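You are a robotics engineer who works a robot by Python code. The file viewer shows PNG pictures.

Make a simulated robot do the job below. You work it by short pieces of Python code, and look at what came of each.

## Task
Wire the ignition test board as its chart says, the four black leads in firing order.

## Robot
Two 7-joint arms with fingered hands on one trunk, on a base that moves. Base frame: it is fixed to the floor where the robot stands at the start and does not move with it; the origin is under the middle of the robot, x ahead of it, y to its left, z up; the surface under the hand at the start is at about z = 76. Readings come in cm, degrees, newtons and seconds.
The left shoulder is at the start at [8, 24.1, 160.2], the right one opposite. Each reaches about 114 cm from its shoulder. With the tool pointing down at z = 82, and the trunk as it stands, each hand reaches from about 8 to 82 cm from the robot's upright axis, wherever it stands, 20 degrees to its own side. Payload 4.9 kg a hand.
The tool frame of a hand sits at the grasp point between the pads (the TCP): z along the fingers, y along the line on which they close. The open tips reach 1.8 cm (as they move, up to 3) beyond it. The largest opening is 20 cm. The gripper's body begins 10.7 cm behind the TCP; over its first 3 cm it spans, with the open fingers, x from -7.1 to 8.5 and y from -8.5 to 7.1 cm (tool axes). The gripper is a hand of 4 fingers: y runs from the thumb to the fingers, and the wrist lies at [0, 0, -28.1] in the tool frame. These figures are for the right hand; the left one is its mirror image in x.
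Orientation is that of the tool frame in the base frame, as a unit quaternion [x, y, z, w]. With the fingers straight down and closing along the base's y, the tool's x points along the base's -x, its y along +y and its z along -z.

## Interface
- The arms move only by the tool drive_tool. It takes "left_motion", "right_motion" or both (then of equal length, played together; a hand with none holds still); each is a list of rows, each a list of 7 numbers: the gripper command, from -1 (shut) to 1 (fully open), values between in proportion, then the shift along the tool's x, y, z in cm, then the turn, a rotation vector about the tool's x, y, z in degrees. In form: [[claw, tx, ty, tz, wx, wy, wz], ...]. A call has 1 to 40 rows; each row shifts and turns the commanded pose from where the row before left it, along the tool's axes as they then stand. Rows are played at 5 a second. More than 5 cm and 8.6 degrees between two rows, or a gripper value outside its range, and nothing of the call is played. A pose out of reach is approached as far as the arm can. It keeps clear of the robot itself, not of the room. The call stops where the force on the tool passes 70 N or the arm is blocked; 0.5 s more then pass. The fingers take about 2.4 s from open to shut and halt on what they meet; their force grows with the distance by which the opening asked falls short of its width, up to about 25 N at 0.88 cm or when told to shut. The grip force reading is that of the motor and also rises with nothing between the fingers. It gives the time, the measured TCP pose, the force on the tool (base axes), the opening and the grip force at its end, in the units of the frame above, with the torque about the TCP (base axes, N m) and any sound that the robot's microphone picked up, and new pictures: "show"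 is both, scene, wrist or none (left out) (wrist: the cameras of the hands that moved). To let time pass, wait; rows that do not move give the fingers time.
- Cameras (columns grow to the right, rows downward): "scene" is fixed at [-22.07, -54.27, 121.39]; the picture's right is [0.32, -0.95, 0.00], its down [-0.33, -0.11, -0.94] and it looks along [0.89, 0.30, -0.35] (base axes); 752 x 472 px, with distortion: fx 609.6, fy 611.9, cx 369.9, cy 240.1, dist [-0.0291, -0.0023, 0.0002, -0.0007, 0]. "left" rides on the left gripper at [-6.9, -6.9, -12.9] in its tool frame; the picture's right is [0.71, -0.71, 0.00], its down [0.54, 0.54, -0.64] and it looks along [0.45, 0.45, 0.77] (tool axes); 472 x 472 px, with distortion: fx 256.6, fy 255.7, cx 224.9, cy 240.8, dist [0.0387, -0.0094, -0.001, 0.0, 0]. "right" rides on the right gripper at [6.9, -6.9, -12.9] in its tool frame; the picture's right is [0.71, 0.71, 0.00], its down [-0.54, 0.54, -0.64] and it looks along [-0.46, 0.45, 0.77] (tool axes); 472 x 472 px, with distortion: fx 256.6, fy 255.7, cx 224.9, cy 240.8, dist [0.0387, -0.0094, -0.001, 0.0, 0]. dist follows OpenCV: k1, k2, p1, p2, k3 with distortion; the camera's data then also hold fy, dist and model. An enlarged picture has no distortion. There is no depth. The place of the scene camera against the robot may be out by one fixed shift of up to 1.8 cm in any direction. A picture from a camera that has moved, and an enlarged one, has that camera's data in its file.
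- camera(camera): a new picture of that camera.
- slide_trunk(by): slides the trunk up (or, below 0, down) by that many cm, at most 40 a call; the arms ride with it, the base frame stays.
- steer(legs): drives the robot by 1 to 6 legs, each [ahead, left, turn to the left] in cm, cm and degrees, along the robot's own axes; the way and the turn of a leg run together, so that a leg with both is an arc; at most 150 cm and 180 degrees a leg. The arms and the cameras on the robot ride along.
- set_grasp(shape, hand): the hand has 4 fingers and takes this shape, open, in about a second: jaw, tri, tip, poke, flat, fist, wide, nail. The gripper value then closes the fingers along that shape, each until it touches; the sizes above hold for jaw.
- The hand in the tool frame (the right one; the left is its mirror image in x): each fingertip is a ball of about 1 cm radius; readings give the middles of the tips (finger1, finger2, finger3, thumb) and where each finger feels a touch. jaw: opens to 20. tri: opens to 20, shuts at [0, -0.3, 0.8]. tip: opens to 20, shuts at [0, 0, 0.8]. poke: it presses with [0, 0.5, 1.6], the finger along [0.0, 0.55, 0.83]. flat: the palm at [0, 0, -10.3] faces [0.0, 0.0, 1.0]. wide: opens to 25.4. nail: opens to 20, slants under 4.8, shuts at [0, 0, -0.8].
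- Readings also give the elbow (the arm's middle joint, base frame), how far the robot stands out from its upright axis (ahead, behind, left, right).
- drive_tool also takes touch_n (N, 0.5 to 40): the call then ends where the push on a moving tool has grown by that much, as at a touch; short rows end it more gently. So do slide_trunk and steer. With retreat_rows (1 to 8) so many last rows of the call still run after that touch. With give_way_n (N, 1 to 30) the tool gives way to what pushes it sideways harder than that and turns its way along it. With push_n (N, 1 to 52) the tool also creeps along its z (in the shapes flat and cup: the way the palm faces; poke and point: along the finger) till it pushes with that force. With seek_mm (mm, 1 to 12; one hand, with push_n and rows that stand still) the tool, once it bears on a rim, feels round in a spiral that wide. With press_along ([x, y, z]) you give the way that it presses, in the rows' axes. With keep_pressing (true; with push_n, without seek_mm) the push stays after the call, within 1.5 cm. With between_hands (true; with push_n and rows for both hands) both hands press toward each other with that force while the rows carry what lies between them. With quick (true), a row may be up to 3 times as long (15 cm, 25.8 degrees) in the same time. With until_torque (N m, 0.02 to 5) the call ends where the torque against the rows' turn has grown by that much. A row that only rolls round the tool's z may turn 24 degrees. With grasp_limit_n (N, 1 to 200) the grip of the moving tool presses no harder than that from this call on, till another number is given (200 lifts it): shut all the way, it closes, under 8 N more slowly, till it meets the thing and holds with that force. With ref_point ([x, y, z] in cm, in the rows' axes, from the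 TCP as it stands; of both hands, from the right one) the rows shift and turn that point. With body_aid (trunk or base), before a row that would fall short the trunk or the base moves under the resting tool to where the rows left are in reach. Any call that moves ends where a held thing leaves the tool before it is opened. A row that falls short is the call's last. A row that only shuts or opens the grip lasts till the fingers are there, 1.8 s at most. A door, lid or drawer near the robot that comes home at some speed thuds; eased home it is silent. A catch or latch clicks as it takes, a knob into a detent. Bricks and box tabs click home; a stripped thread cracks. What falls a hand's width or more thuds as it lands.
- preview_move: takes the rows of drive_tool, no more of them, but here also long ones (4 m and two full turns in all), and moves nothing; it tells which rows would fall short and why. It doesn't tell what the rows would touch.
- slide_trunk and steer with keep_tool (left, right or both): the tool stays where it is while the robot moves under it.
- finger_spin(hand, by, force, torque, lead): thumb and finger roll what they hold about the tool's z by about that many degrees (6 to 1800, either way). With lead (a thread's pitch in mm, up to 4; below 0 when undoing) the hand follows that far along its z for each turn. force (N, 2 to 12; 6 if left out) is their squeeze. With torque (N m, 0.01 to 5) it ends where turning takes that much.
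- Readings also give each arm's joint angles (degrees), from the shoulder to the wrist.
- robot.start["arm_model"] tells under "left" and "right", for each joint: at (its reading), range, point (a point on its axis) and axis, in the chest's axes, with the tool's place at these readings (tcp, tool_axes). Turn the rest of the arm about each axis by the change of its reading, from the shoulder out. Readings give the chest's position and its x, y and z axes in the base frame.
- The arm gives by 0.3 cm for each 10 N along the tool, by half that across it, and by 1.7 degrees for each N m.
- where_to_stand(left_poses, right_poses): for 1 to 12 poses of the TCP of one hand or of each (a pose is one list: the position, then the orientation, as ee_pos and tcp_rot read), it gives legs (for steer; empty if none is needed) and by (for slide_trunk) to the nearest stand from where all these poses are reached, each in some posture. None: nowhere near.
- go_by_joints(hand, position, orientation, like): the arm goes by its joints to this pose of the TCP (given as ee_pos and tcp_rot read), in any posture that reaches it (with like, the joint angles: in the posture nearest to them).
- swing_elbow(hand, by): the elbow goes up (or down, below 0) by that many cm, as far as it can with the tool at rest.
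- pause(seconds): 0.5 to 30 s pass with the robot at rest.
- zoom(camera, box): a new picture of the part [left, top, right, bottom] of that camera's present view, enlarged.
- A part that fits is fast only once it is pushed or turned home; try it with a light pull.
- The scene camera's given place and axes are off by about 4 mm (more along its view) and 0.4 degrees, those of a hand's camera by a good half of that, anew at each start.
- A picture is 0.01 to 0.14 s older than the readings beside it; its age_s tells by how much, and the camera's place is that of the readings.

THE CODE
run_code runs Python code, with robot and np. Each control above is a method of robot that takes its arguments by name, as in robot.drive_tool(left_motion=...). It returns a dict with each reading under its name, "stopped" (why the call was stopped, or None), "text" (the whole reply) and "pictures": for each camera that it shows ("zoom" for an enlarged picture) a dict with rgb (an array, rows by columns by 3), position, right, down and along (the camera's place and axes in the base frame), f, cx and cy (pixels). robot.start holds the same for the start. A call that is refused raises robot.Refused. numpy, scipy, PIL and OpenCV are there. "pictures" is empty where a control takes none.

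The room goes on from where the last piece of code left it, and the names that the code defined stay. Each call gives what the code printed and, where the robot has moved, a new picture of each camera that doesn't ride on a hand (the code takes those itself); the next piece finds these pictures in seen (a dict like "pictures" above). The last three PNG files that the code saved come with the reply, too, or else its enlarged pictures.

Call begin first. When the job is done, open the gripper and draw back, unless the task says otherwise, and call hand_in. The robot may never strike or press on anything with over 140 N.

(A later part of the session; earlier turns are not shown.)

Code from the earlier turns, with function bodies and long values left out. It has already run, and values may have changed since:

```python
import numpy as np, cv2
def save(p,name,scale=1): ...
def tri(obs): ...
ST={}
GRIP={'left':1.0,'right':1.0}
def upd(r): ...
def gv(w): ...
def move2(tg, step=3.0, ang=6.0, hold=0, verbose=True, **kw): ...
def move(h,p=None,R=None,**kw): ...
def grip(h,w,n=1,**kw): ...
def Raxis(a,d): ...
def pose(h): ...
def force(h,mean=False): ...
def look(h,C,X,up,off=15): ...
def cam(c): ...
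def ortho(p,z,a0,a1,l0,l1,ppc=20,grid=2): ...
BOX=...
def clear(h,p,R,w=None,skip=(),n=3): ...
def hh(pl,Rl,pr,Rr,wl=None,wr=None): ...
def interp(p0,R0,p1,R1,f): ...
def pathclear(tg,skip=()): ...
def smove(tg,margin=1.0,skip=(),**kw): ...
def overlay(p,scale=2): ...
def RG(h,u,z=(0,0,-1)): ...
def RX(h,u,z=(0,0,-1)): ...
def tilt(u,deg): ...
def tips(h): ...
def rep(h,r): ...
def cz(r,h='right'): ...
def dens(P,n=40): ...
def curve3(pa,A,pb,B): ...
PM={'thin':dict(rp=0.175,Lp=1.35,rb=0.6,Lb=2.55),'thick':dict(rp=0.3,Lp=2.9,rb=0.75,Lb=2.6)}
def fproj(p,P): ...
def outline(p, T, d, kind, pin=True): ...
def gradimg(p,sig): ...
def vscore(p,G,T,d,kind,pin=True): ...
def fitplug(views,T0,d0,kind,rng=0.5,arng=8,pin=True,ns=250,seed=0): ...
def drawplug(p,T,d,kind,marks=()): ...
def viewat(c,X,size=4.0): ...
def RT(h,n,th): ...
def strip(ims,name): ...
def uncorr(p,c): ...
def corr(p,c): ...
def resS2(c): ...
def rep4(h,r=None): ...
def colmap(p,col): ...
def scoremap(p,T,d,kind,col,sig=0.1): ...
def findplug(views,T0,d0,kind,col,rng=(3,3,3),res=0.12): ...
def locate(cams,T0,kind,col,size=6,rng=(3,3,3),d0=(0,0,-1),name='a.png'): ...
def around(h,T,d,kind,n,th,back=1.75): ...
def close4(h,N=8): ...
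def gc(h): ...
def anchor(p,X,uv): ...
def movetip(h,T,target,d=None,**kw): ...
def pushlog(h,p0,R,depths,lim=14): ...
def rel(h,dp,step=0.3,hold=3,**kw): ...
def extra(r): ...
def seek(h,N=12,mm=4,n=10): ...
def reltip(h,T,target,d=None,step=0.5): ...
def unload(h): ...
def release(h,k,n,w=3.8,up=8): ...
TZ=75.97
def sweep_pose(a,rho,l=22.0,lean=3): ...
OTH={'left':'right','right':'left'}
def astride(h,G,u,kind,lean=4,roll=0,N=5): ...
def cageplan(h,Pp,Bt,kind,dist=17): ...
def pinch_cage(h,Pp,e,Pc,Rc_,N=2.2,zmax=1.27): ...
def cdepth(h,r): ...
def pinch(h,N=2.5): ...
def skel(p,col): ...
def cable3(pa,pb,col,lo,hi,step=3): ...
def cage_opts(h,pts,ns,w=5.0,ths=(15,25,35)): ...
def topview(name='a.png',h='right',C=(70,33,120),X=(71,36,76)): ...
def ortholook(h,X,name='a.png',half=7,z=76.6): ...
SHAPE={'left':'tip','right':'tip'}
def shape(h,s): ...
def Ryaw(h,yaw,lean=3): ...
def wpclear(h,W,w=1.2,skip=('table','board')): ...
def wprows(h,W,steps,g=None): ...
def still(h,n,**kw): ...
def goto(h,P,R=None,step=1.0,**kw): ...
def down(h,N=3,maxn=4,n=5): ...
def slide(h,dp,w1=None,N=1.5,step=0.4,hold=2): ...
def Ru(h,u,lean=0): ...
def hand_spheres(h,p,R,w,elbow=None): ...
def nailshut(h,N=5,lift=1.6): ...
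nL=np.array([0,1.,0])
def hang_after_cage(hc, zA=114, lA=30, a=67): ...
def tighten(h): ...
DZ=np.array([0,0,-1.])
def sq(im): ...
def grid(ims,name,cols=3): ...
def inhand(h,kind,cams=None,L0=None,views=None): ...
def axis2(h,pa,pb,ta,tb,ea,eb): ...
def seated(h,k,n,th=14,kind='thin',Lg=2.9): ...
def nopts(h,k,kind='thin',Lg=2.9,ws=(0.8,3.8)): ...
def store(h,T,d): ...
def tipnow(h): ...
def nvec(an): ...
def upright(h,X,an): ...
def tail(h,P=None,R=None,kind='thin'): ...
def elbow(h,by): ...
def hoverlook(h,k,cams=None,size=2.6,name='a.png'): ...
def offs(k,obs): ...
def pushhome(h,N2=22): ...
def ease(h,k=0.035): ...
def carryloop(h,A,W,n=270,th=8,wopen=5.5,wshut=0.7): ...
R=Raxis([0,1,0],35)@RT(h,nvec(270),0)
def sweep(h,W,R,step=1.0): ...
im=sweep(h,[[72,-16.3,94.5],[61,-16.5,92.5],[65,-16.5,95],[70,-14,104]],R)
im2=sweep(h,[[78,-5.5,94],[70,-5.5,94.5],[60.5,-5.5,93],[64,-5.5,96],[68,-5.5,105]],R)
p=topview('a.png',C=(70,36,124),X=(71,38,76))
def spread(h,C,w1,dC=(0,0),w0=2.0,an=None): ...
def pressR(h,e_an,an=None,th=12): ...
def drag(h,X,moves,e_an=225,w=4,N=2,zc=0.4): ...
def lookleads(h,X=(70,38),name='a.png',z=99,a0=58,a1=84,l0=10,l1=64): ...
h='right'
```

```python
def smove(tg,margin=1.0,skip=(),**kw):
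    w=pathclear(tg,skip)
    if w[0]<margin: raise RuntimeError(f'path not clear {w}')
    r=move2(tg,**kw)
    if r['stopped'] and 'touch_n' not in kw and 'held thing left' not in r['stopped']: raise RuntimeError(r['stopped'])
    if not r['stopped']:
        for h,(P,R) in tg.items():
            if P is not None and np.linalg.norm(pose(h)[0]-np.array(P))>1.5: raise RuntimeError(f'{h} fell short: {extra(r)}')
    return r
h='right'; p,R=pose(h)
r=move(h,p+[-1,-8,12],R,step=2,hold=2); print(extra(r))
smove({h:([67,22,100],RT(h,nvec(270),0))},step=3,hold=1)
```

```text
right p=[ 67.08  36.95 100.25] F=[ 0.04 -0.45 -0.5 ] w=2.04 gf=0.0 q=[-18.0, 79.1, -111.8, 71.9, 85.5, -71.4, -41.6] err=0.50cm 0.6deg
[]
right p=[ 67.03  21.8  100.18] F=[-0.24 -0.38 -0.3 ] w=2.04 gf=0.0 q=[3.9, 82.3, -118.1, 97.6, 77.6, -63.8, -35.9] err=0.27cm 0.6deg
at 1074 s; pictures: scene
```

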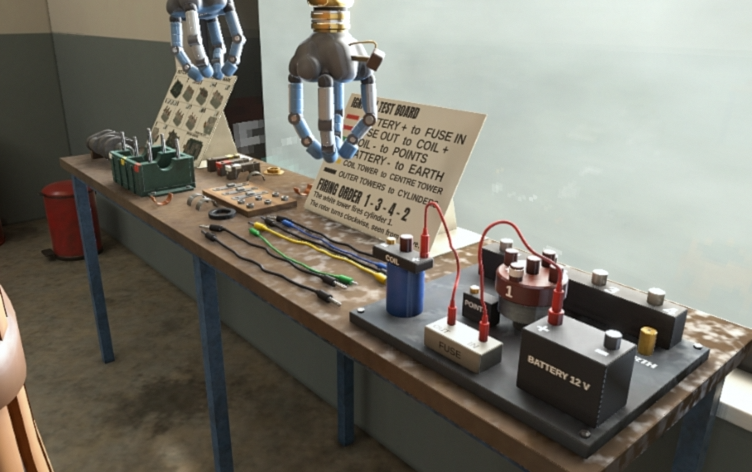

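```python
def spread(h,C,w1,dC=(0,0),w0=2.0,an=None):
    an=an if an is not None else (270 if h=='right' else 90); R=RT(h,nvec(an),0)
    grip(h,w0,n=6,grasp_limit_n=200)
    smove({h:([C[0],C[1],82],R)},step=3,verbose=False)
    goto(h,[C[0],C[1],79.0],R); rel(h,[0,0,-0.7],hold=1); down(h,2.5)
    p,R=pose(h); n=int(np.ceil((w1-w0)/0.9)); dp=R.T@np.array([dC[0],dC[1],0])/n
    rows=[[GRIP[h],0,0,-0.1,0,0,0]]+[[gv(w0+(w1-w0)*(i+1)/n),*[float(x) for x in dp],0,0,0] for i in range(n)]; GRIP[h]=gv(w1)
    r=upd(robot.drive_tool(**{h+'_motion':rows+[[GRIP[h],0,0,0,0,0,0]]*3})); rep4(h,r)
    p,R=pose(h); move(h,p+[0,0,3],R,step=0.8,verbose=False)
def pressR(h,e_an,an=None,th=12):
    an=an if an is not None else (270 if h=='right' else 90); e=nvec(e_an); R=Raxis(np.cross([0,0,1],e),th)@RT(h,nvec(an),0); return R
def drag(h,X,moves,e_an=225,w=4,N=2,zc=0.4):
    R=pressR(h,e_an); grip(h,w,n=4); a=1+w/2
    tp=np.array([[a,0,.8],[0,a,.8],[-a,0,.8],[0,-a,.8]])@R.T; t=tp[tp[:,2].argmin()]
    P=np.array([X[0],X[1],TZ+zc+1.15])-t
    smove({h:(P+[0,0,3.5],R)},step=3,verbose=False,margin=0.5)
    goto(h,P+[0,0,0.8],R); rel(h,[0,0,-0.5],hold=1); down(h,N)
    for m in moves: slide(h,[m[0],m[1],0],N=N,step=0.5,hold=0)
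    p,R=pose(h); move(h,p+[0,0,3],R,step=0.6,verbose=False)
def lookleads(h,X=(70,38),name='a.png',z=104,a0=58,a1=84,l0=10,l1=64):
    an=270 if h=='right' else 90; grip(h,20,n=1)
    p,R=look(h,(X[0],X[1]+(-3 if h=='right' else 3),z+16),(X[0],X[1],76),nvec(an)); smove({h:(p,R)},hold=2,verbose=False)
    p=cam(h); save(ortho(p,76.5,a0,a1,l0,l1,28),name); return p
spread('left',(68.0,47),7.6,dC=(-0.3,0))
smove({'left':([66,58,100],None)},step=3,verbose=False)
h='right'
drag(h,(67.25,28.5),[(2.2,-2.0),(0.3,-3.9)])
smove({h:([66,12,105],RT(h,nvec(270),10))},step=3,verbose=False)
p=lookleads('left',(70,45))
```

```text
left p=[67.48 46.75 82.15] F=[-0.34 -0.79  0.7 ] w=1.91 gf=0.1 q=[75.9, 57.0, -122.3, 95.9, 50.1, -67.2, -97.3] err=0.59cm 0.4deg
rel [ 0.   0.  -0.7] got [ 0.04  0.18 -0.76] F [ 0.1   0.41 -0.3 ] 
left p=[68.24 47.09 78.03] F=[-1.13  0.72  3.9 ] w=1.91 gf=0.1 [[-0.04, 2.03, 0.72], [0.03, -2.01, 0.84]] [[-1.82, 0.25, 2.01], None, [1.78, 0.1, 1.99], None] None
left p=[67.87 47.29 77.85] F=[-0.36  0.02 -0.1 ] w=7.64 gf=0.0 [[-4.8, -0.01, 0.75], [-0.05, 4.64, 0.72], [4.85, -0.02, 0.85], [0.05, -4.71, 0.87]] None
rel [ 0.   0.  -0.5] got [ 0.02  0.05 -0.61] F [-0.22 -0.02 -0.2 ] 
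right p=[69.45 30.64 78.66] F=[-2.5 -0.7  2.2] w=4.01 gf=0.1 [[-0.02, 3.05, 0.84], [0.03, -2.91, 0.88]] None None
right p=[71.63 28.52 78.42] F=[ 0.86 -0.07  0.2 ] w=4.03 gf=0.0 [[-0.02, 3.05, 0.84], [0.03, -2.91, 0.88]] None None
right p=[71.9  24.73 78.32] F=[-0.96  0.82  4.3 ] w=4.01 gf=0.1 [[-0.02, 3.05, 0.84], [0.03, -2.91, 0.88]] [[2.71, -0.12, 1.96], None, None, None] None
at 1110 s; pictures: scene, a.png
```

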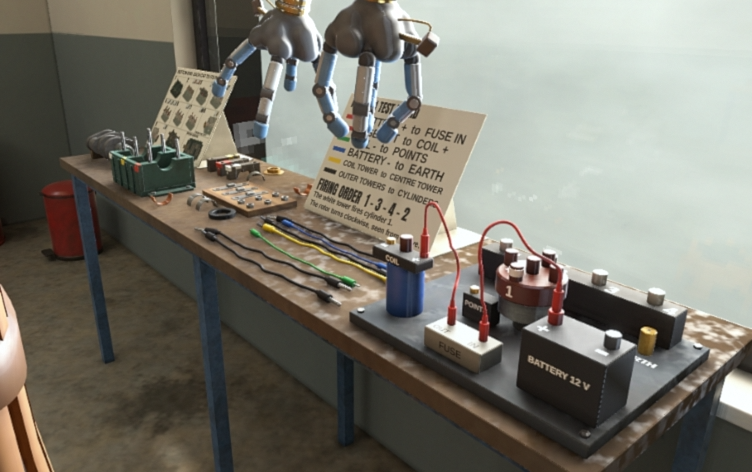

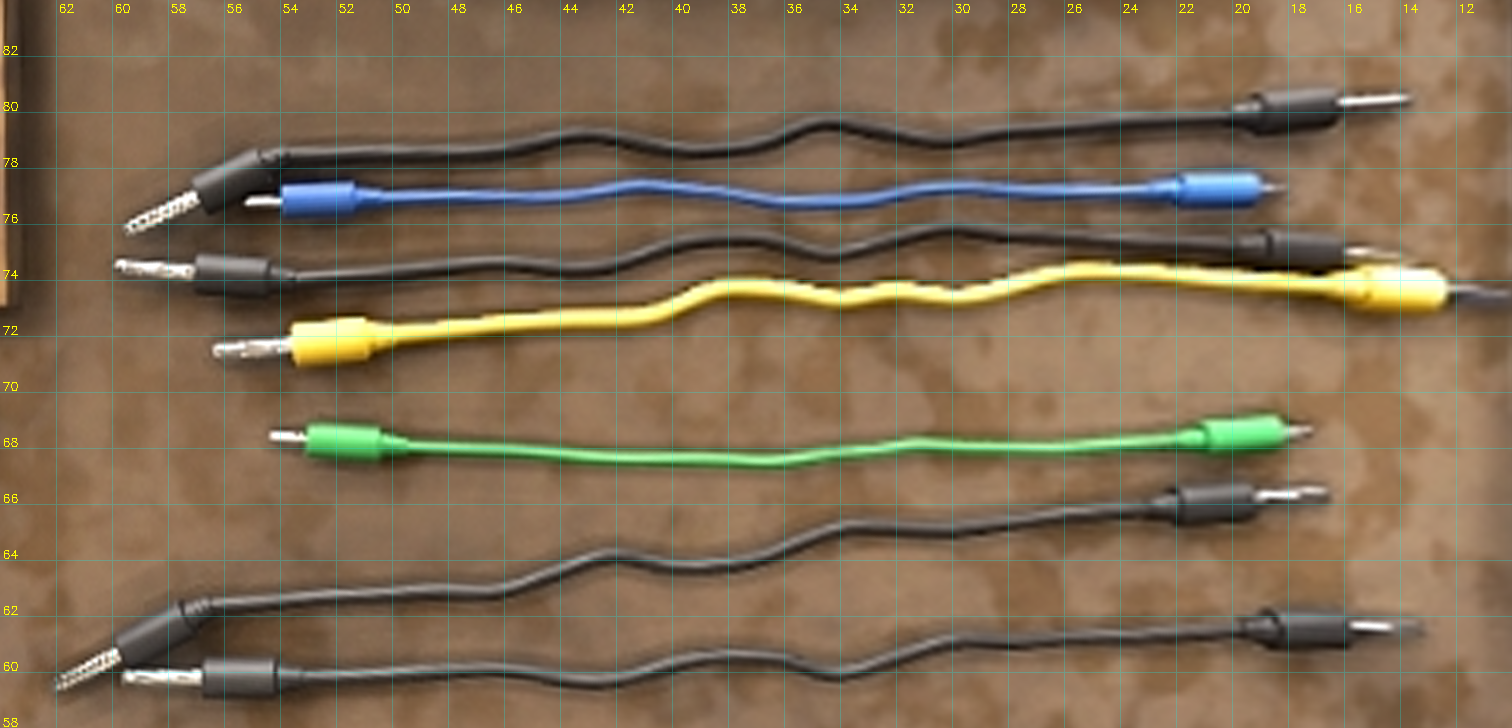

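```python
def hookpush(h,C,moves,w=1.1,an=None):
    an=an if an is not None else (270 if h=='right' else 90); R=RT(h,nvec(an),0)
    grip(h,w,n=6,grasp_limit_n=200)
    smove({h:([C[0],C[1],82],R)},step=3,verbose=False)
    goto(h,[C[0],C[1],79.0],R); rel(h,[0,0,-0.7],hold=1); down(h,2.5)
    p,R=pose(h); rows=[[GRIP[h],0,0,-0.1,0,0,0]]
    for m in moves:
        dp=np.array([m[0],m[1],0.]); n=int(np.ceil(np.linalg.norm(dp)/0.5)); rows+=[[GRIP[h],*[float(x) for x in R.T@dp/n],0,0,0]]*n
    r=upd(robot.drive_tool(**{h+'_motion':rows+[[GRIP[h],0,0,0,0,0,0]]*2})); rep4(h,r)
    grip(h,w+1.2,n=3); p,R=pose(h); move(h,p+[0,0,3],R,step=0.8,verbose=False)
smove({'left':([66,58,106],None)},step=3,verbose=False)
smove({'right':([68,24,100],RT('right',nvec(270),0))},step=3,verbose=False)
hookpush('right',(68.4,24.6),[(0.4,-1.8),(1.2,-2.4),(0.2,-2.6)])
smove({'right':([68,19,100],None)},step=3,verbose=False)
smove({'right':([66,12,106],RT('right',nvec(270),10))},step=3,verbose=False)
p=lookleads('left',(70,45))
```

```text
right p=[68.6  24.46 81.54] F=[ 0.63 -0.08 -0.3 ] w=1.14 gf=0.2 q=[-5.8, 66.3, -122.4, 70.8, 73.9, -53.4, -45.5] err=0.52cm 0.2deg
rel [ 0.   0.  -0.7] got [-0.27  0.36 -0.65] F [0.07 0.27 0.3 ] 
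right p=[68.44 24.79 77.86] F=[-0.39 -0.12  2.6 ] w=1.17 gf=0.1 [[0.03, 1.48, 0.75], [-0.01, -1.49, 0.75]] [None, [0.02, 1.3, 1.93], [-1.28, 0.19, 1.9], [-0.04, -1.59, 1.86]] None
right p=[69.98 17.88 78.06] F=[0.03 0.72 1.2 ] w=1.2 gf=0.0 [[1.63, 0.01, 0.81], [0.03, 1.48, 0.75], [-1.51, 0.03, 0.76], [-0.01, -1.49, 0.75]] [[1.27, -0.27, 1.4], [0.07, 1.27, 1.96], [-1.31, 0.2, 1.89], [0.38, -1.31, 1.63]]
at 1136 s; pictures: scene, a.png
```

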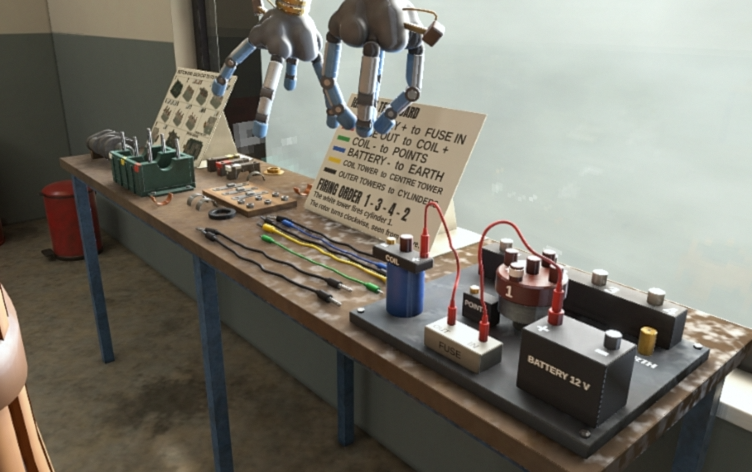

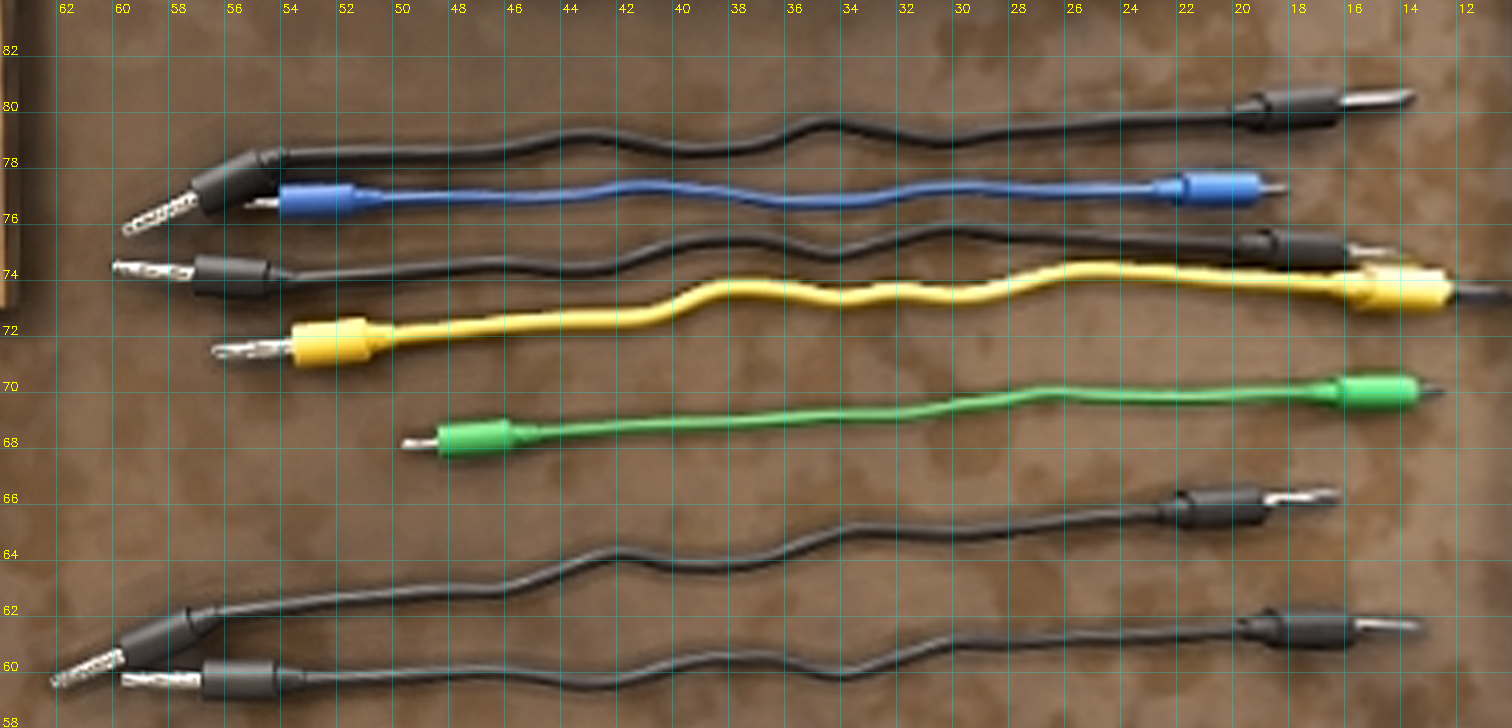

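```python
def nailpick(h,C,R,kind,look_=True,name='b.png'):
    if SHAPE[h]!='nail':
        shape(h,'nail')
    grip(h,2.2 if kind=='thin' else 2.5,n=7,grasp_limit_n=200)
    smove({h:([C[0],C[1],88],R)},step=3,verbose=False)
    smove({h:([C[0],C[1],80],R)},step=2,verbose=False,margin=0.3)
    goto(h,[C[0],C[1],77.9],R)
    a=viewat(h,[C[0],C[1],76.6],5); im=ortho(a,76.6,C[0]-4.5,C[0]+4.5,C[1]-4.5,C[1]+4.5,52,1)
    p,_=pose(h); rel(h,[0,0,76.6-p[2]],step=0.45,hold=1,touch_n=4); r=down(h,3)
    if pose(h)[0][2]>76.4:
        print('not on the table'); save(im,name); return None
    r=nailshut(h); p,R=pose(h)
    strip([im,viewat(h,p+[0,0,0.8],4),viewat('scene',p+[0,0,0.8],4)],name); return r
h='left'
smove({h:([68,47,100],Ryaw(h,12,0))},step=3,verbose=False)
r=nailpick(h,(68.35,47.1),Ryaw(h,12,0),'thin')
```

```text
rel [ 0.    0.   -1.33] got [-0.08 -0.02 -1.29] F [ 0.96  0.35 -0.6 ] 
left p=[68.33 46.98 76.15] F=[-0.1   0.17  3.  ] w=2.3 gf=0.0 [[-0.01, 2.06, -0.82], [-0.02, -2.13, -0.78]] [None, None, None, [-0.03, -2.09, 0.19]] None
left p=[68.29 47.02 76.2 ] F=[ 0.1  -0.17  5.  ] w=0.52 gf=5.0 [[-13.63, -0.03, -0.56], [0.01, 1.41, -0.74], [13.72, 0.01, -0.4], [0.01, -1.22, -0.71]] [[-13.68, -0.05, 0.17], [0.11, 0.77, -0.43], [13.69, -0.03, 0.35], [-0.1, -0.41, -0.45]]
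left p=[68.32 47.15 77.76] F=[ 0.63  0.5  -0.5 ] w=0.53 gf=5.0 [[-12.69, -0.01, 0.05], [0.01, 1.41, -0.74], [13.1, 0.03, -0.13], [0.01, -1.22, -0.71]] [None, [0.13, 0.64, -0.55], None, [0.05, -0.55, -0.53]]
at 1158 s; pictures: scene, b.png
```

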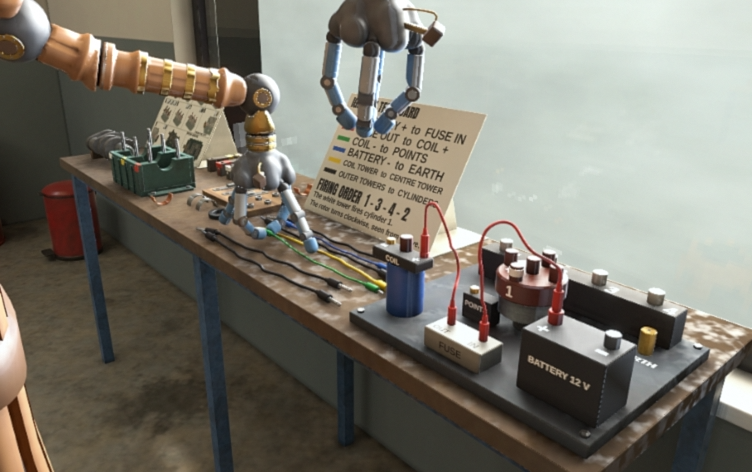

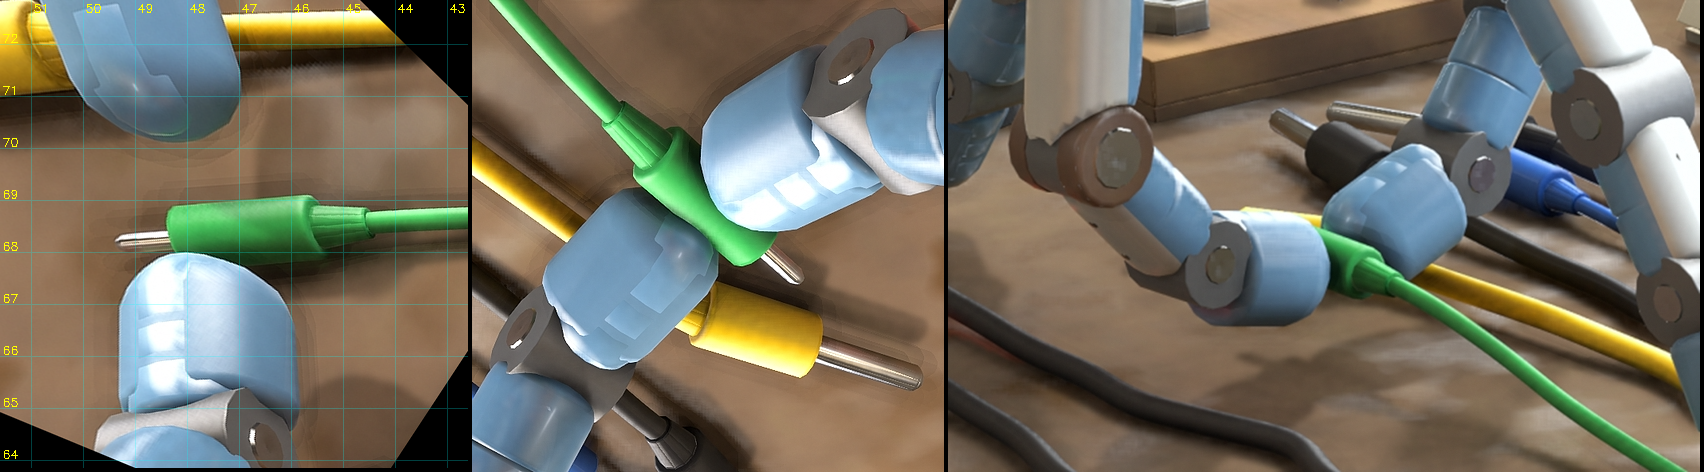

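```python
h='left'
def cz(h,r):
    t=r.get(h+'_touch'); f=ST[h+'_fingertips']
    return None if not t or t[1] is None or t[3] is None else (round((t[1][2]+t[3][2])/2,2),ST[h+'_grip_width'],t[1],t[3])
for i in range(2):
    r=upd(robot.pause(seconds=2)); print(cz(h,r))
p,R=pose(h); r=move(h,p+[0,-1,5],R,step=0.8,hold=2,verbose=False); print(cz(h,r))
r=upd(robot.pause(seconds=3)); print(cz(h,r))
p,R=pose(h); strip([viewat(h,p+[0,0,0.8],4),viewat('scene',p+[0,0,0.8],4)],'b.png')
```

```text
(-0.52, 0.53, [0.08, 0.61, -0.52], [0.0, -0.53, -0.51])
(-0.5, 0.53, [0.15, 0.67, -0.46], [0.04, -0.54, -0.54])
(-0.48, 0.52, [0.11, 0.55, -0.53], [0.04, -0.48, -0.44])
(-0.5, 0.52, [0.15, 0.66, -0.48], [-0.08, -0.44, -0.52])
at 1166 s; pictures: scene, b.png
```

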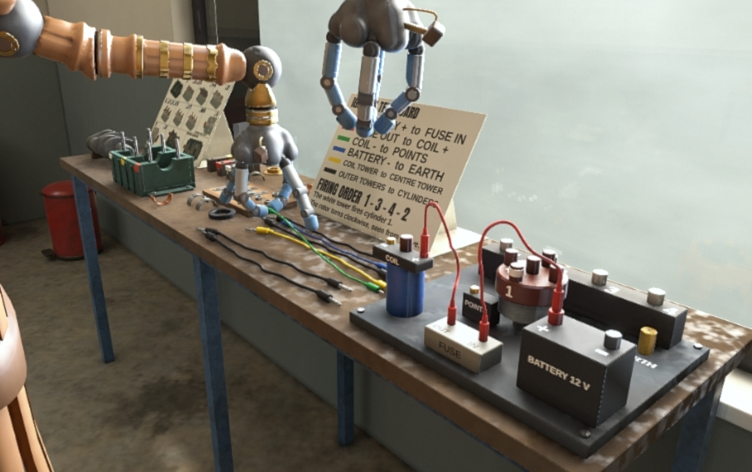

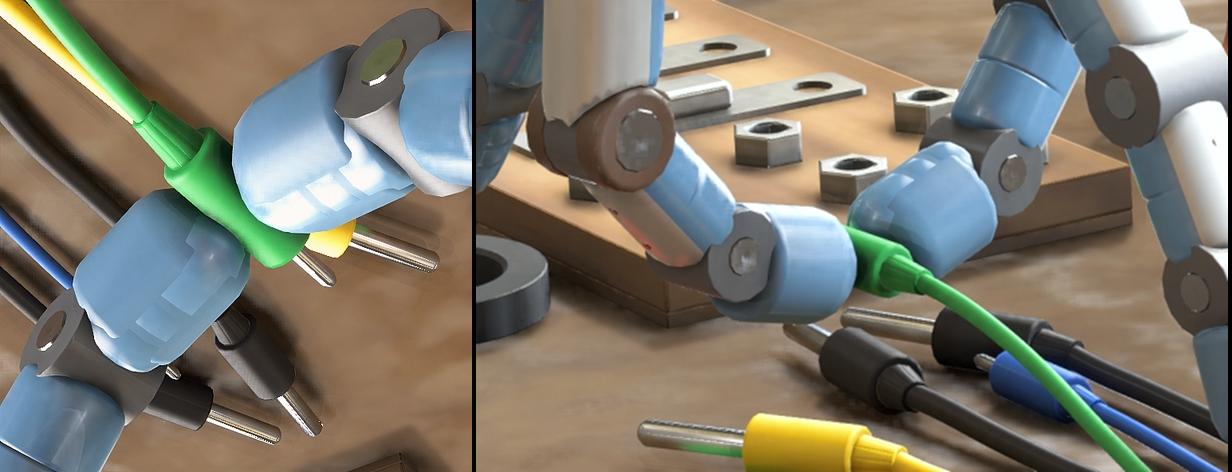

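```python
BOX['loop1']=([63.5,-22.5,84],[68.5,-12.5,97.5]); BOX['loop2']=([63.5,-8.5,84],[68.5,0.5,97.5])
smove({'right':([64,2,110],RT('right',nvec(270),31))},step=3,verbose=False); grip('right',5.5,n=4,grasp_limit_n=200)
h='left'; p,R=pose(h)
W=[(p,R),([68.6,43,90],R),([69,36,100],R),([69,33,108],R),([68.7,34,113],R),([68,39.5,118],R)]
r=upd(robot.drive_tool(left_motion=wprows(h,W,[2,2,1.6,1.2,1.0]))); print(cz(h,r),r['stopped'],r['time'])
assert not r['stopped']
smove({'right':([67,25,100],RT('right',nvec(270),31))},step=3,verbose=False)
r=smove({'right':([67.5,26,91],RT('right',nvec(270),31))},step=3,hold=2,verbose=False); print(cz(h,r))
T,d,vs=locate(['right','scene'],[67.5,36,85],'thin','green',size=7,rng=(2.5,4,3))
p,R=pose(h); strip([viewat(h,p+[0,0,0.8],4),viewat('scene',[67,35,100],19)],'b.png')
```

```text
(-0.47, 0.5, [0.03, 0.65, -0.53], [-0.04, -0.5, -0.42]) None 1176.4
(-0.43, 0.5, [0.08, 0.65, -0.42], [-0.04, -0.5, -0.45])
plug [69.03 35.82 85.64] [ 0.02  0.15 -0.99] 0.63 [0.37, 0.11]
at 1186 s; pictures: scene, a.png, b.png
```

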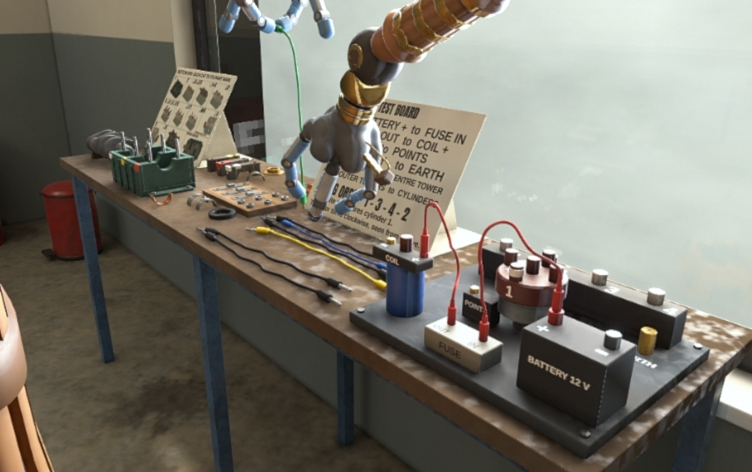

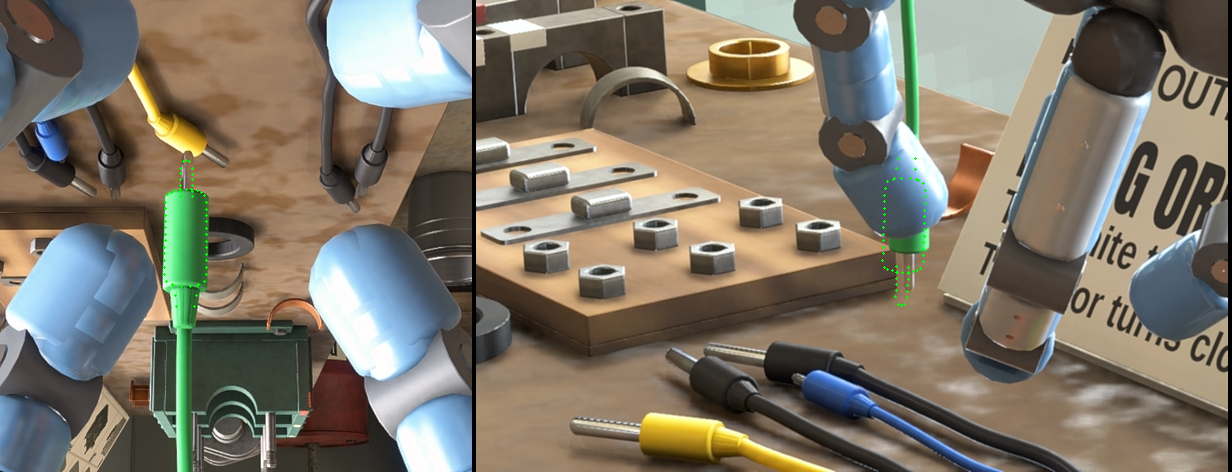

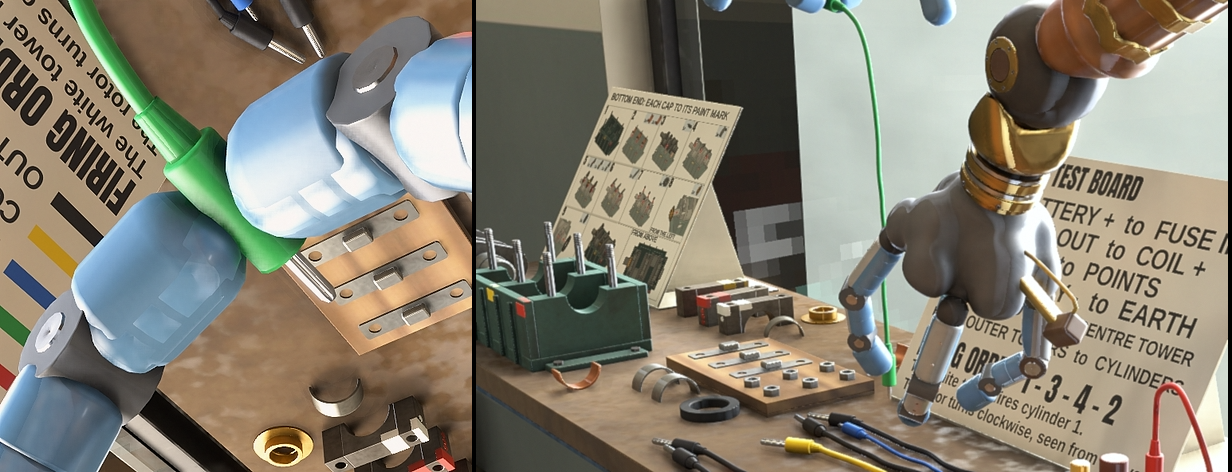

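```python
T,e=tri([(vs[0],(188,153)),(vs[1],(432,290))]); print(T,e); d=DZ
def catch(h,T,kind,an=None,th=32,back=None,N=8):
    an=an if an is not None else (270 if h=='right' else 90); n=nvec(an); back=back or (1.75 if kind=='thin' else 1.7)
    G=T-DZ*(PM[kind]['Lp']+back); R=RT(h,n,th); P=G-0.75*R[:,2]
    W=[pose(h),(P+4*n,R),(P,R)]; assert wpclear(h,W,5.5,skip=())[0]>0.3 and hh(*((P,R)+pose('right') if h=='left' else pose('left')+(P,R)))>0.5
    r=upd(robot.drive_tool(**{h+'_motion':wprows(h,W,[2,1.2])+[[GRIP[h],0,0,0,0,0,0]]*2}))
    p,R_=pose(h); e=P-p; g=gv(3.2 if kind=='thin' else 3.5); GRIP[h]=g
    r=upd(robot.drive_tool(**{h+'_motion':[[g,*[float(x) for x in R_.T@np.clip(e,-0.6,0.6)],0,0,0]]+[[g,0,0,0,0,0,0]]*2}))
    a=viewat(h,G,4); r=close4(h,N); print('gc',gc(h),'G',G,ST['time'])
    return [drawplug(a,T,DZ,kind),viewat(h,G,4),viewat('scene',G,4)],r
im,r=catch('right',T,'thin'); print(cz('left',r)); strip(im,'a.png')
```

```text
[68.89 35.   86.06] [0.27 0.27]
right p=[68.83 34.67 89.78] F=[-0.32 -0.43  0.1 ] w=2.8 gf=4.0 [[1.93, 0.05, 0.68], [-0.08, 1.91, 0.62], [-1.82, 0.02, 0.5], [-0.02, -2.0, 0.55]] [[1.14, -0.4, 0.7], None, None, [0.34, -1.19, 0.76]]
gc [68.82 35.03 89.06] G [68.89 35.   89.16] 1193.2
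(-0.47, 0.48, [0.16, 0.56, -0.54], [0.08, -0.55, -0.4])
at 1193 s; pictures: scene, a.png
```

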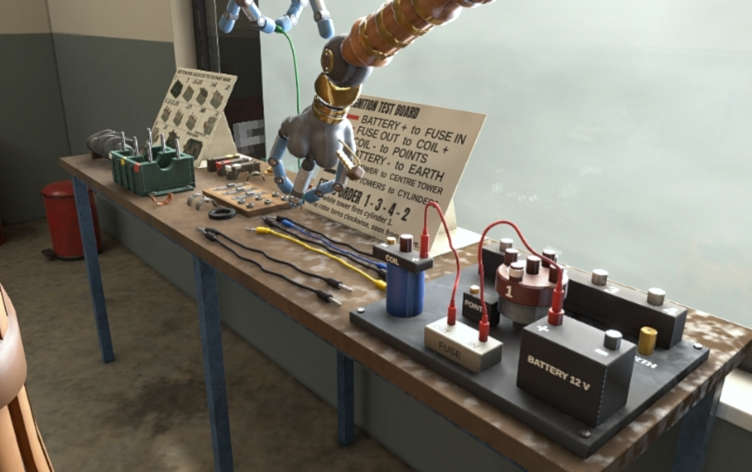

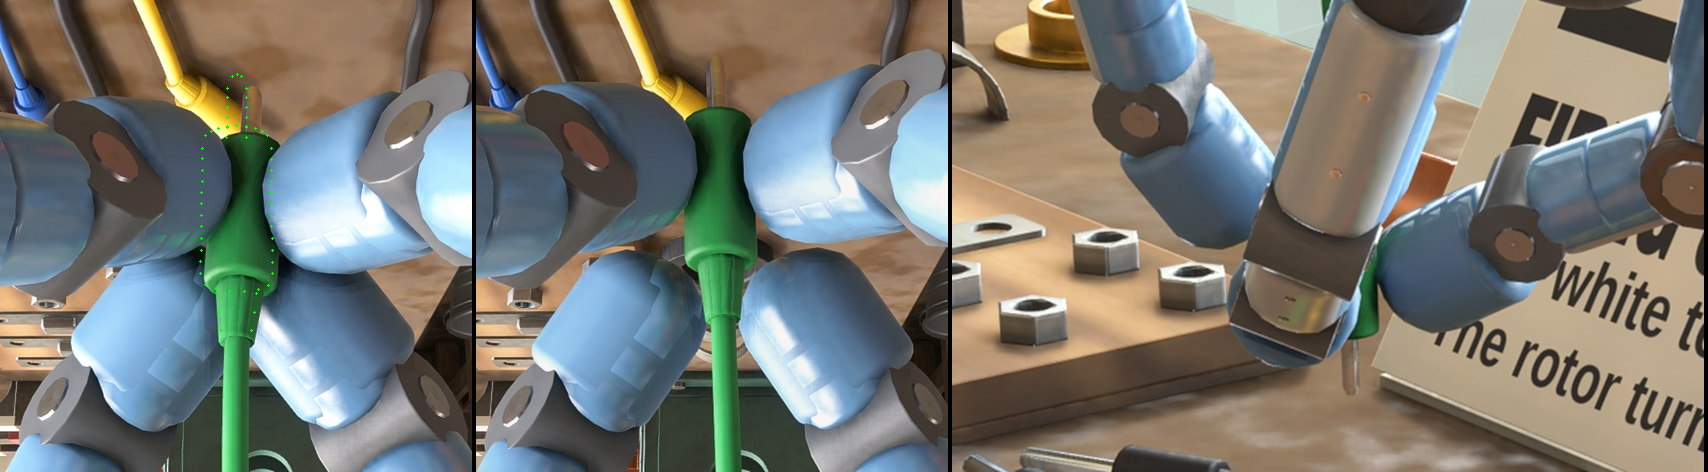

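```python
h='right'
T2,e=tri([(im[1],(241,62)),(im[2],(400,392))]); print(T2,e,gc(h))
p,R=pose(h); dp=np.array([0,-0.75,np.clip(T2[2]+3.0-gc(h)[2],-0.4,0.4)]); g=gv(3.8); GRIP[h]=g
r=upd(robot.drive_tool(right_motion=[[g,0,0,0,0,0,0]]*2+[[g,*[float(x) for x in R.T@dp/2],0,0,0]]*2+[[g,0,0,0,0,0,0]]*2,grasp_limit_n=200))
G=gc(h); a=viewat(h,G,4); r=close4(h); print(cz('left',r))
strip([a,viewat(h,G,4),viewat('scene',G,4)],'a.png')
```

```text
[68.84 34.32 86.1 ] [0.11 0.11] [68.82 35.03 89.06]
right p=[68.84 33.85 89.93] F=[ 0.94 -0.01 -0.7 ] w=1.09 gf=8.5 [[1.73, 0.15, 0.8], [0.11, 0.94, 0.6], [-0.86, -0.14, 0.71], [0.02, -1.67, 0.81]] [[1.03, -0.2, 0.82], [0.07, 0.26, 0.62], [-0.22, -0.1, 0.55], [0.18, -0.99, 0.76]]
(-0.44, 0.48, [0.13, 0.54, -0.48], [-0.02, -0.54, -0.41])
at 1198 s; pictures: scene, a.png
```

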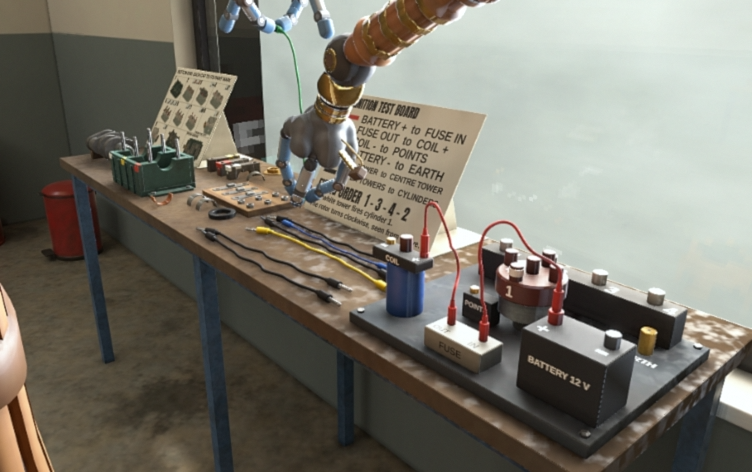

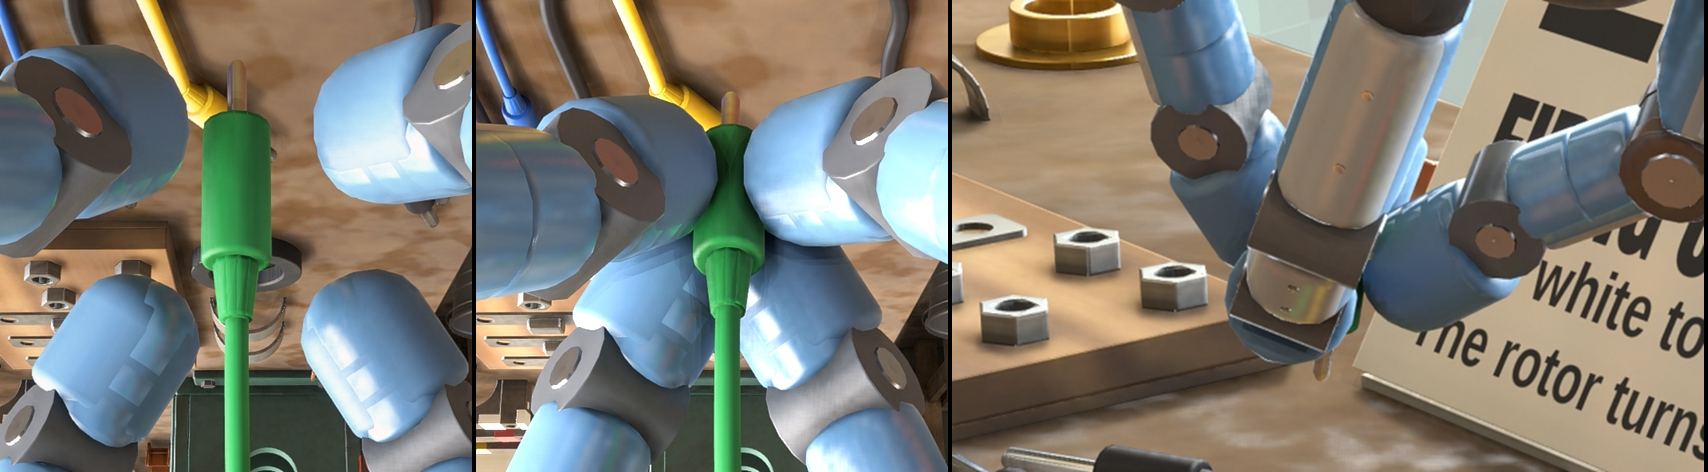

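```python
def swap(hc,kind,a=68,lA=30):
    # hc holds B with four fingers; the other hand holds A in its nails
    o=OTH[hc]; s=1 if hc=='right' else -1; Rh=pose(hc)[1]; Ro=pose(o)[1]; zA=116 if kind=='thin' else 122; drop=21 if kind=='thin' else 26
    smove({hc:([a,lA-2*s,97],Rh),o:([a,lA+17*s,112],Ro)},step=2.2,verbose=False)
    smove({hc:([a,lA-3*s,110],Rh),o:([a,lA+18*s,102],Ro)},step=2.2,verbose=False)
    r=smove({hc:([a,lA,zA],Rh),o:([a,lA+8*s,zA-drop],Ro)},step=2,verbose=False); print(cz(o,r),force(hc))
    im=viewat('scene',[a,lA+4*s,zA-12],19)
    grip(o,4.5,n=3,grasp_limit_n=200)
    smove({o:([a-1,lA+24*s,zA-drop+3],Ro)},step=2,verbose=False)
    shape(o,'jaw'); grip(o,5.5,n=4)
    return im
im=swap('right','thin')
smove({'left':([67,44,94],RT('left',nL,31))},step=2.5,hold=3,verbose=False)
rep4('right'); strip([im,viewat('scene',[68,34,102],19)],'b.png')
T,d,vs=locate(['left','scene'],[68,33.5,88.7],'thin','green',size=7,rng=(2.5,3,3))
```

```text
Traceback (most recent call last):
  File "code162", line 12, in <module>
    im=swap('right','thin')
  File "code162", line 6, in swap
    r=smove({hc:([a,lA,zA],Rh),o:([a,lA+8*s,zA-drop],Ro)},step=2,verbose=False); print(cz(o,r),force(hc))
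  File "code154", line 3, in smove
    if w[0]<margin: raise RuntimeError(f'path not clear {w}')
                    ^^^^^^^^^^^^^^^^^^^^^^^^^^^^^^^^^^^^^^^^^
RuntimeError: path not clear (0.9, 'hands f=1.00')
at 1201 s; pictures: scene
```

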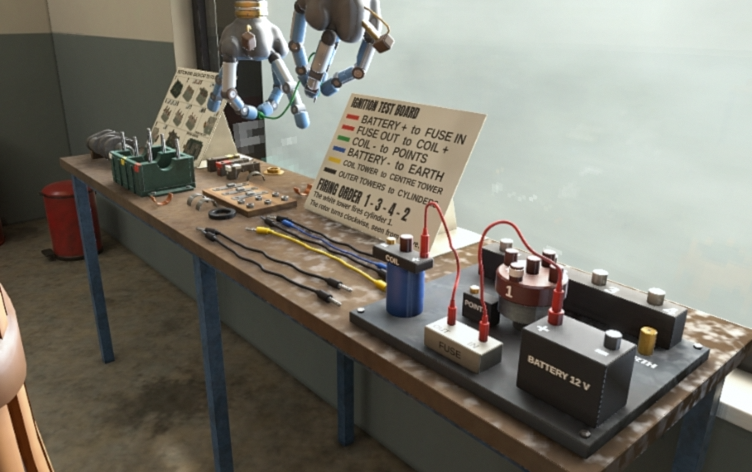

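```python
def swap(hc,kind,a=68,lA=30,start=0):
    o=OTH[hc]; s=1 if hc=='right' else -1; Rh=pose(hc)[1]; Ro=pose(o)[1]; zA=116 if kind=='thin' else 122; drop=21 if kind=='thin' else 26
    Ro2=Raxis([1,0,0],-25*s)@Ro
    if start==0:
        smove({hc:([a,lA-2*s,97],Rh),o:([a,lA+17*s,112],Ro)},step=2.2,verbose=False)
        smove({hc:([a,lA-3*s,110],Rh),o:([a,lA+18*s,102],Ro)},step=2.2,verbose=False)
    r=smove({hc:([a,lA,zA],Rh),o:([a,lA+9*s,zA-drop],Ro2)},step=2,verbose=False); print(cz(o,r),force(hc))
    im=viewat('scene',[a,lA+4*s,zA-12],19)
    grip(o,4.5,n=3,grasp_limit_n=200)
    smove({o:([a-1,lA+26*s,zA-drop+5],Ro2)},step=2,verbose=False)
    shape(o,'jaw'); grip(o,5.5,n=4)
    return im
im=swap('right','thin',start=1)
smove({'left':([67,44,94],RT('left',nL,31))},step=2.5,hold=3,verbose=False)
rep4('right'); strip([im,viewat('scene',[68,34,102],19)],'b.png')
T,d,vs=locate(['left','scene'],[68,33.5,88.7],'thin','green',size=7,rng=(2.5,3,3))
```

```text
(-0.44, 0.48, [0.09, 0.54, -0.53], [0.01, -0.42, -0.35]) [-0.12 -0.19 -0.6 ]
right p=[ 68.09  29.94 115.94] F=[ 0.05 -0.09  0.6 ] w=1.08 gf=7.4 [[1.73, 0.15, 0.8], [0.11, 0.94, 0.6], [-0.86, -0.14, 0.71], [0.02, -1.67, 0.81]] None
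plug [66.86 31.03 90.7 ] [ 0.01 -0.16 -0.99] 0.75 [0.25, 0.47]
at 1219 s; pictures: scene, b.png, a.png
```

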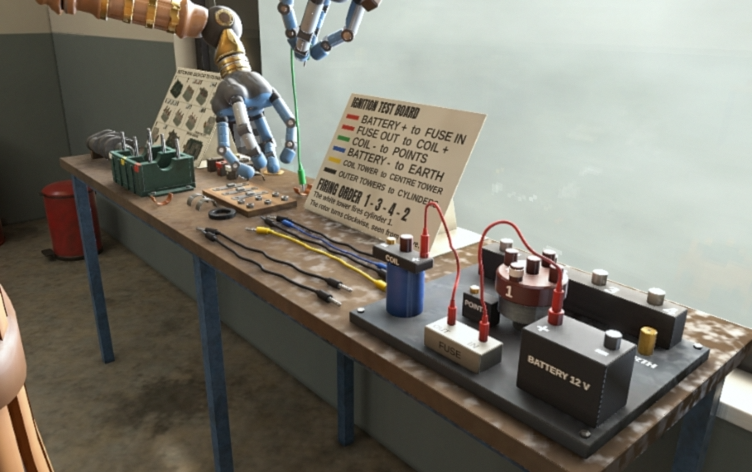

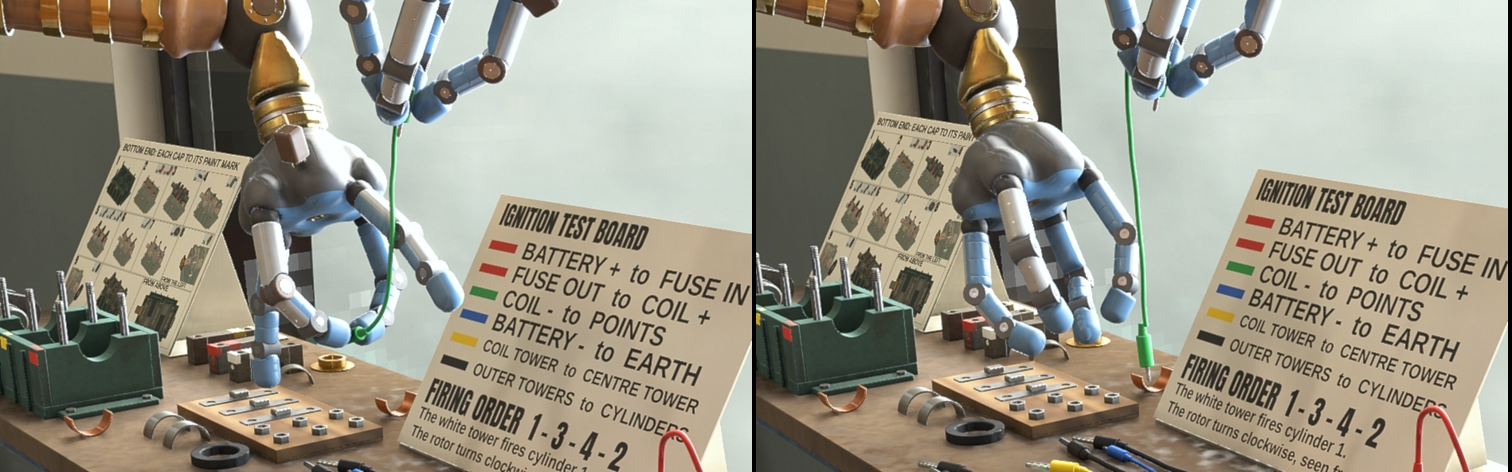

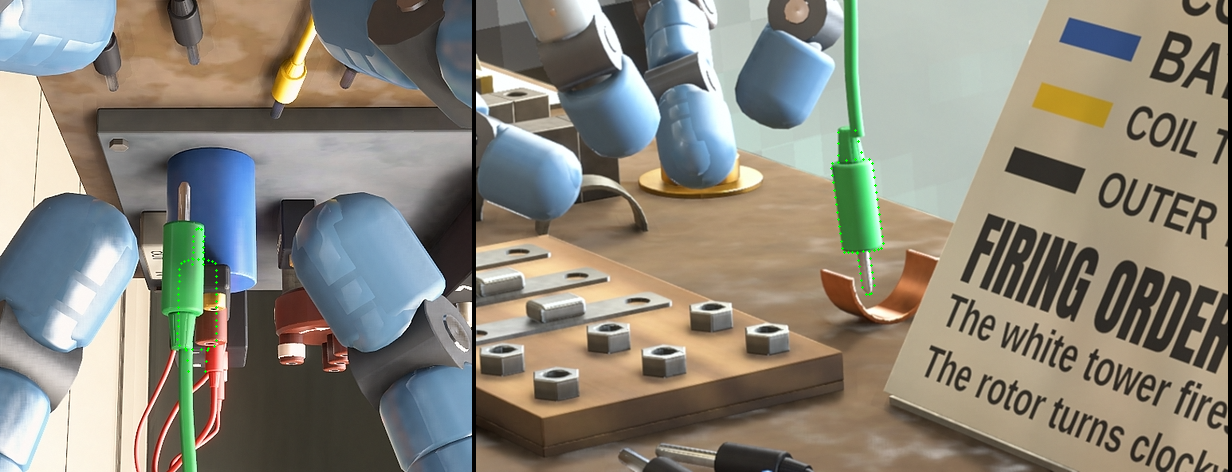

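```python
def settle(h,T,kind,col,rng=(2.5,3,3),nmax=6,dt=1.7):
    prev=None
    for i in range(nmax):
        upd(robot.pause(seconds=dt))
        T,d,vs=locate([h,'scene'],T,kind,col,size=6.5 if kind=='thin' else 7.5,rng=rng); rng=(1.8,1.8,1.2)
        if prev is not None and np.linalg.norm(T-prev)<0.15: break
        prev=T
    return T,d,vs
T,d,vs=settle('left',[66.7,32,90.3],'thin','green')
```

```text
plug [66.72 33.35 90.32] [ 0.01 -0.06 -1.  ] 1.0 [0.44, 0.49]
plug [66.9  33.46 90.3 ] [ 0.02 -0.04 -1.  ] 0.98 [0.5, 0.51]
plug [66.85 33.23 90.31] [ 0.01 -0.06 -1.  ] 0.96 [0.43, 0.48]
plug [66.92 33.14 90.25] [ 0.02 -0.04 -1.  ] 0.98 [0.47, 0.44]
at 1231 s; pictures: scene, a.png
```

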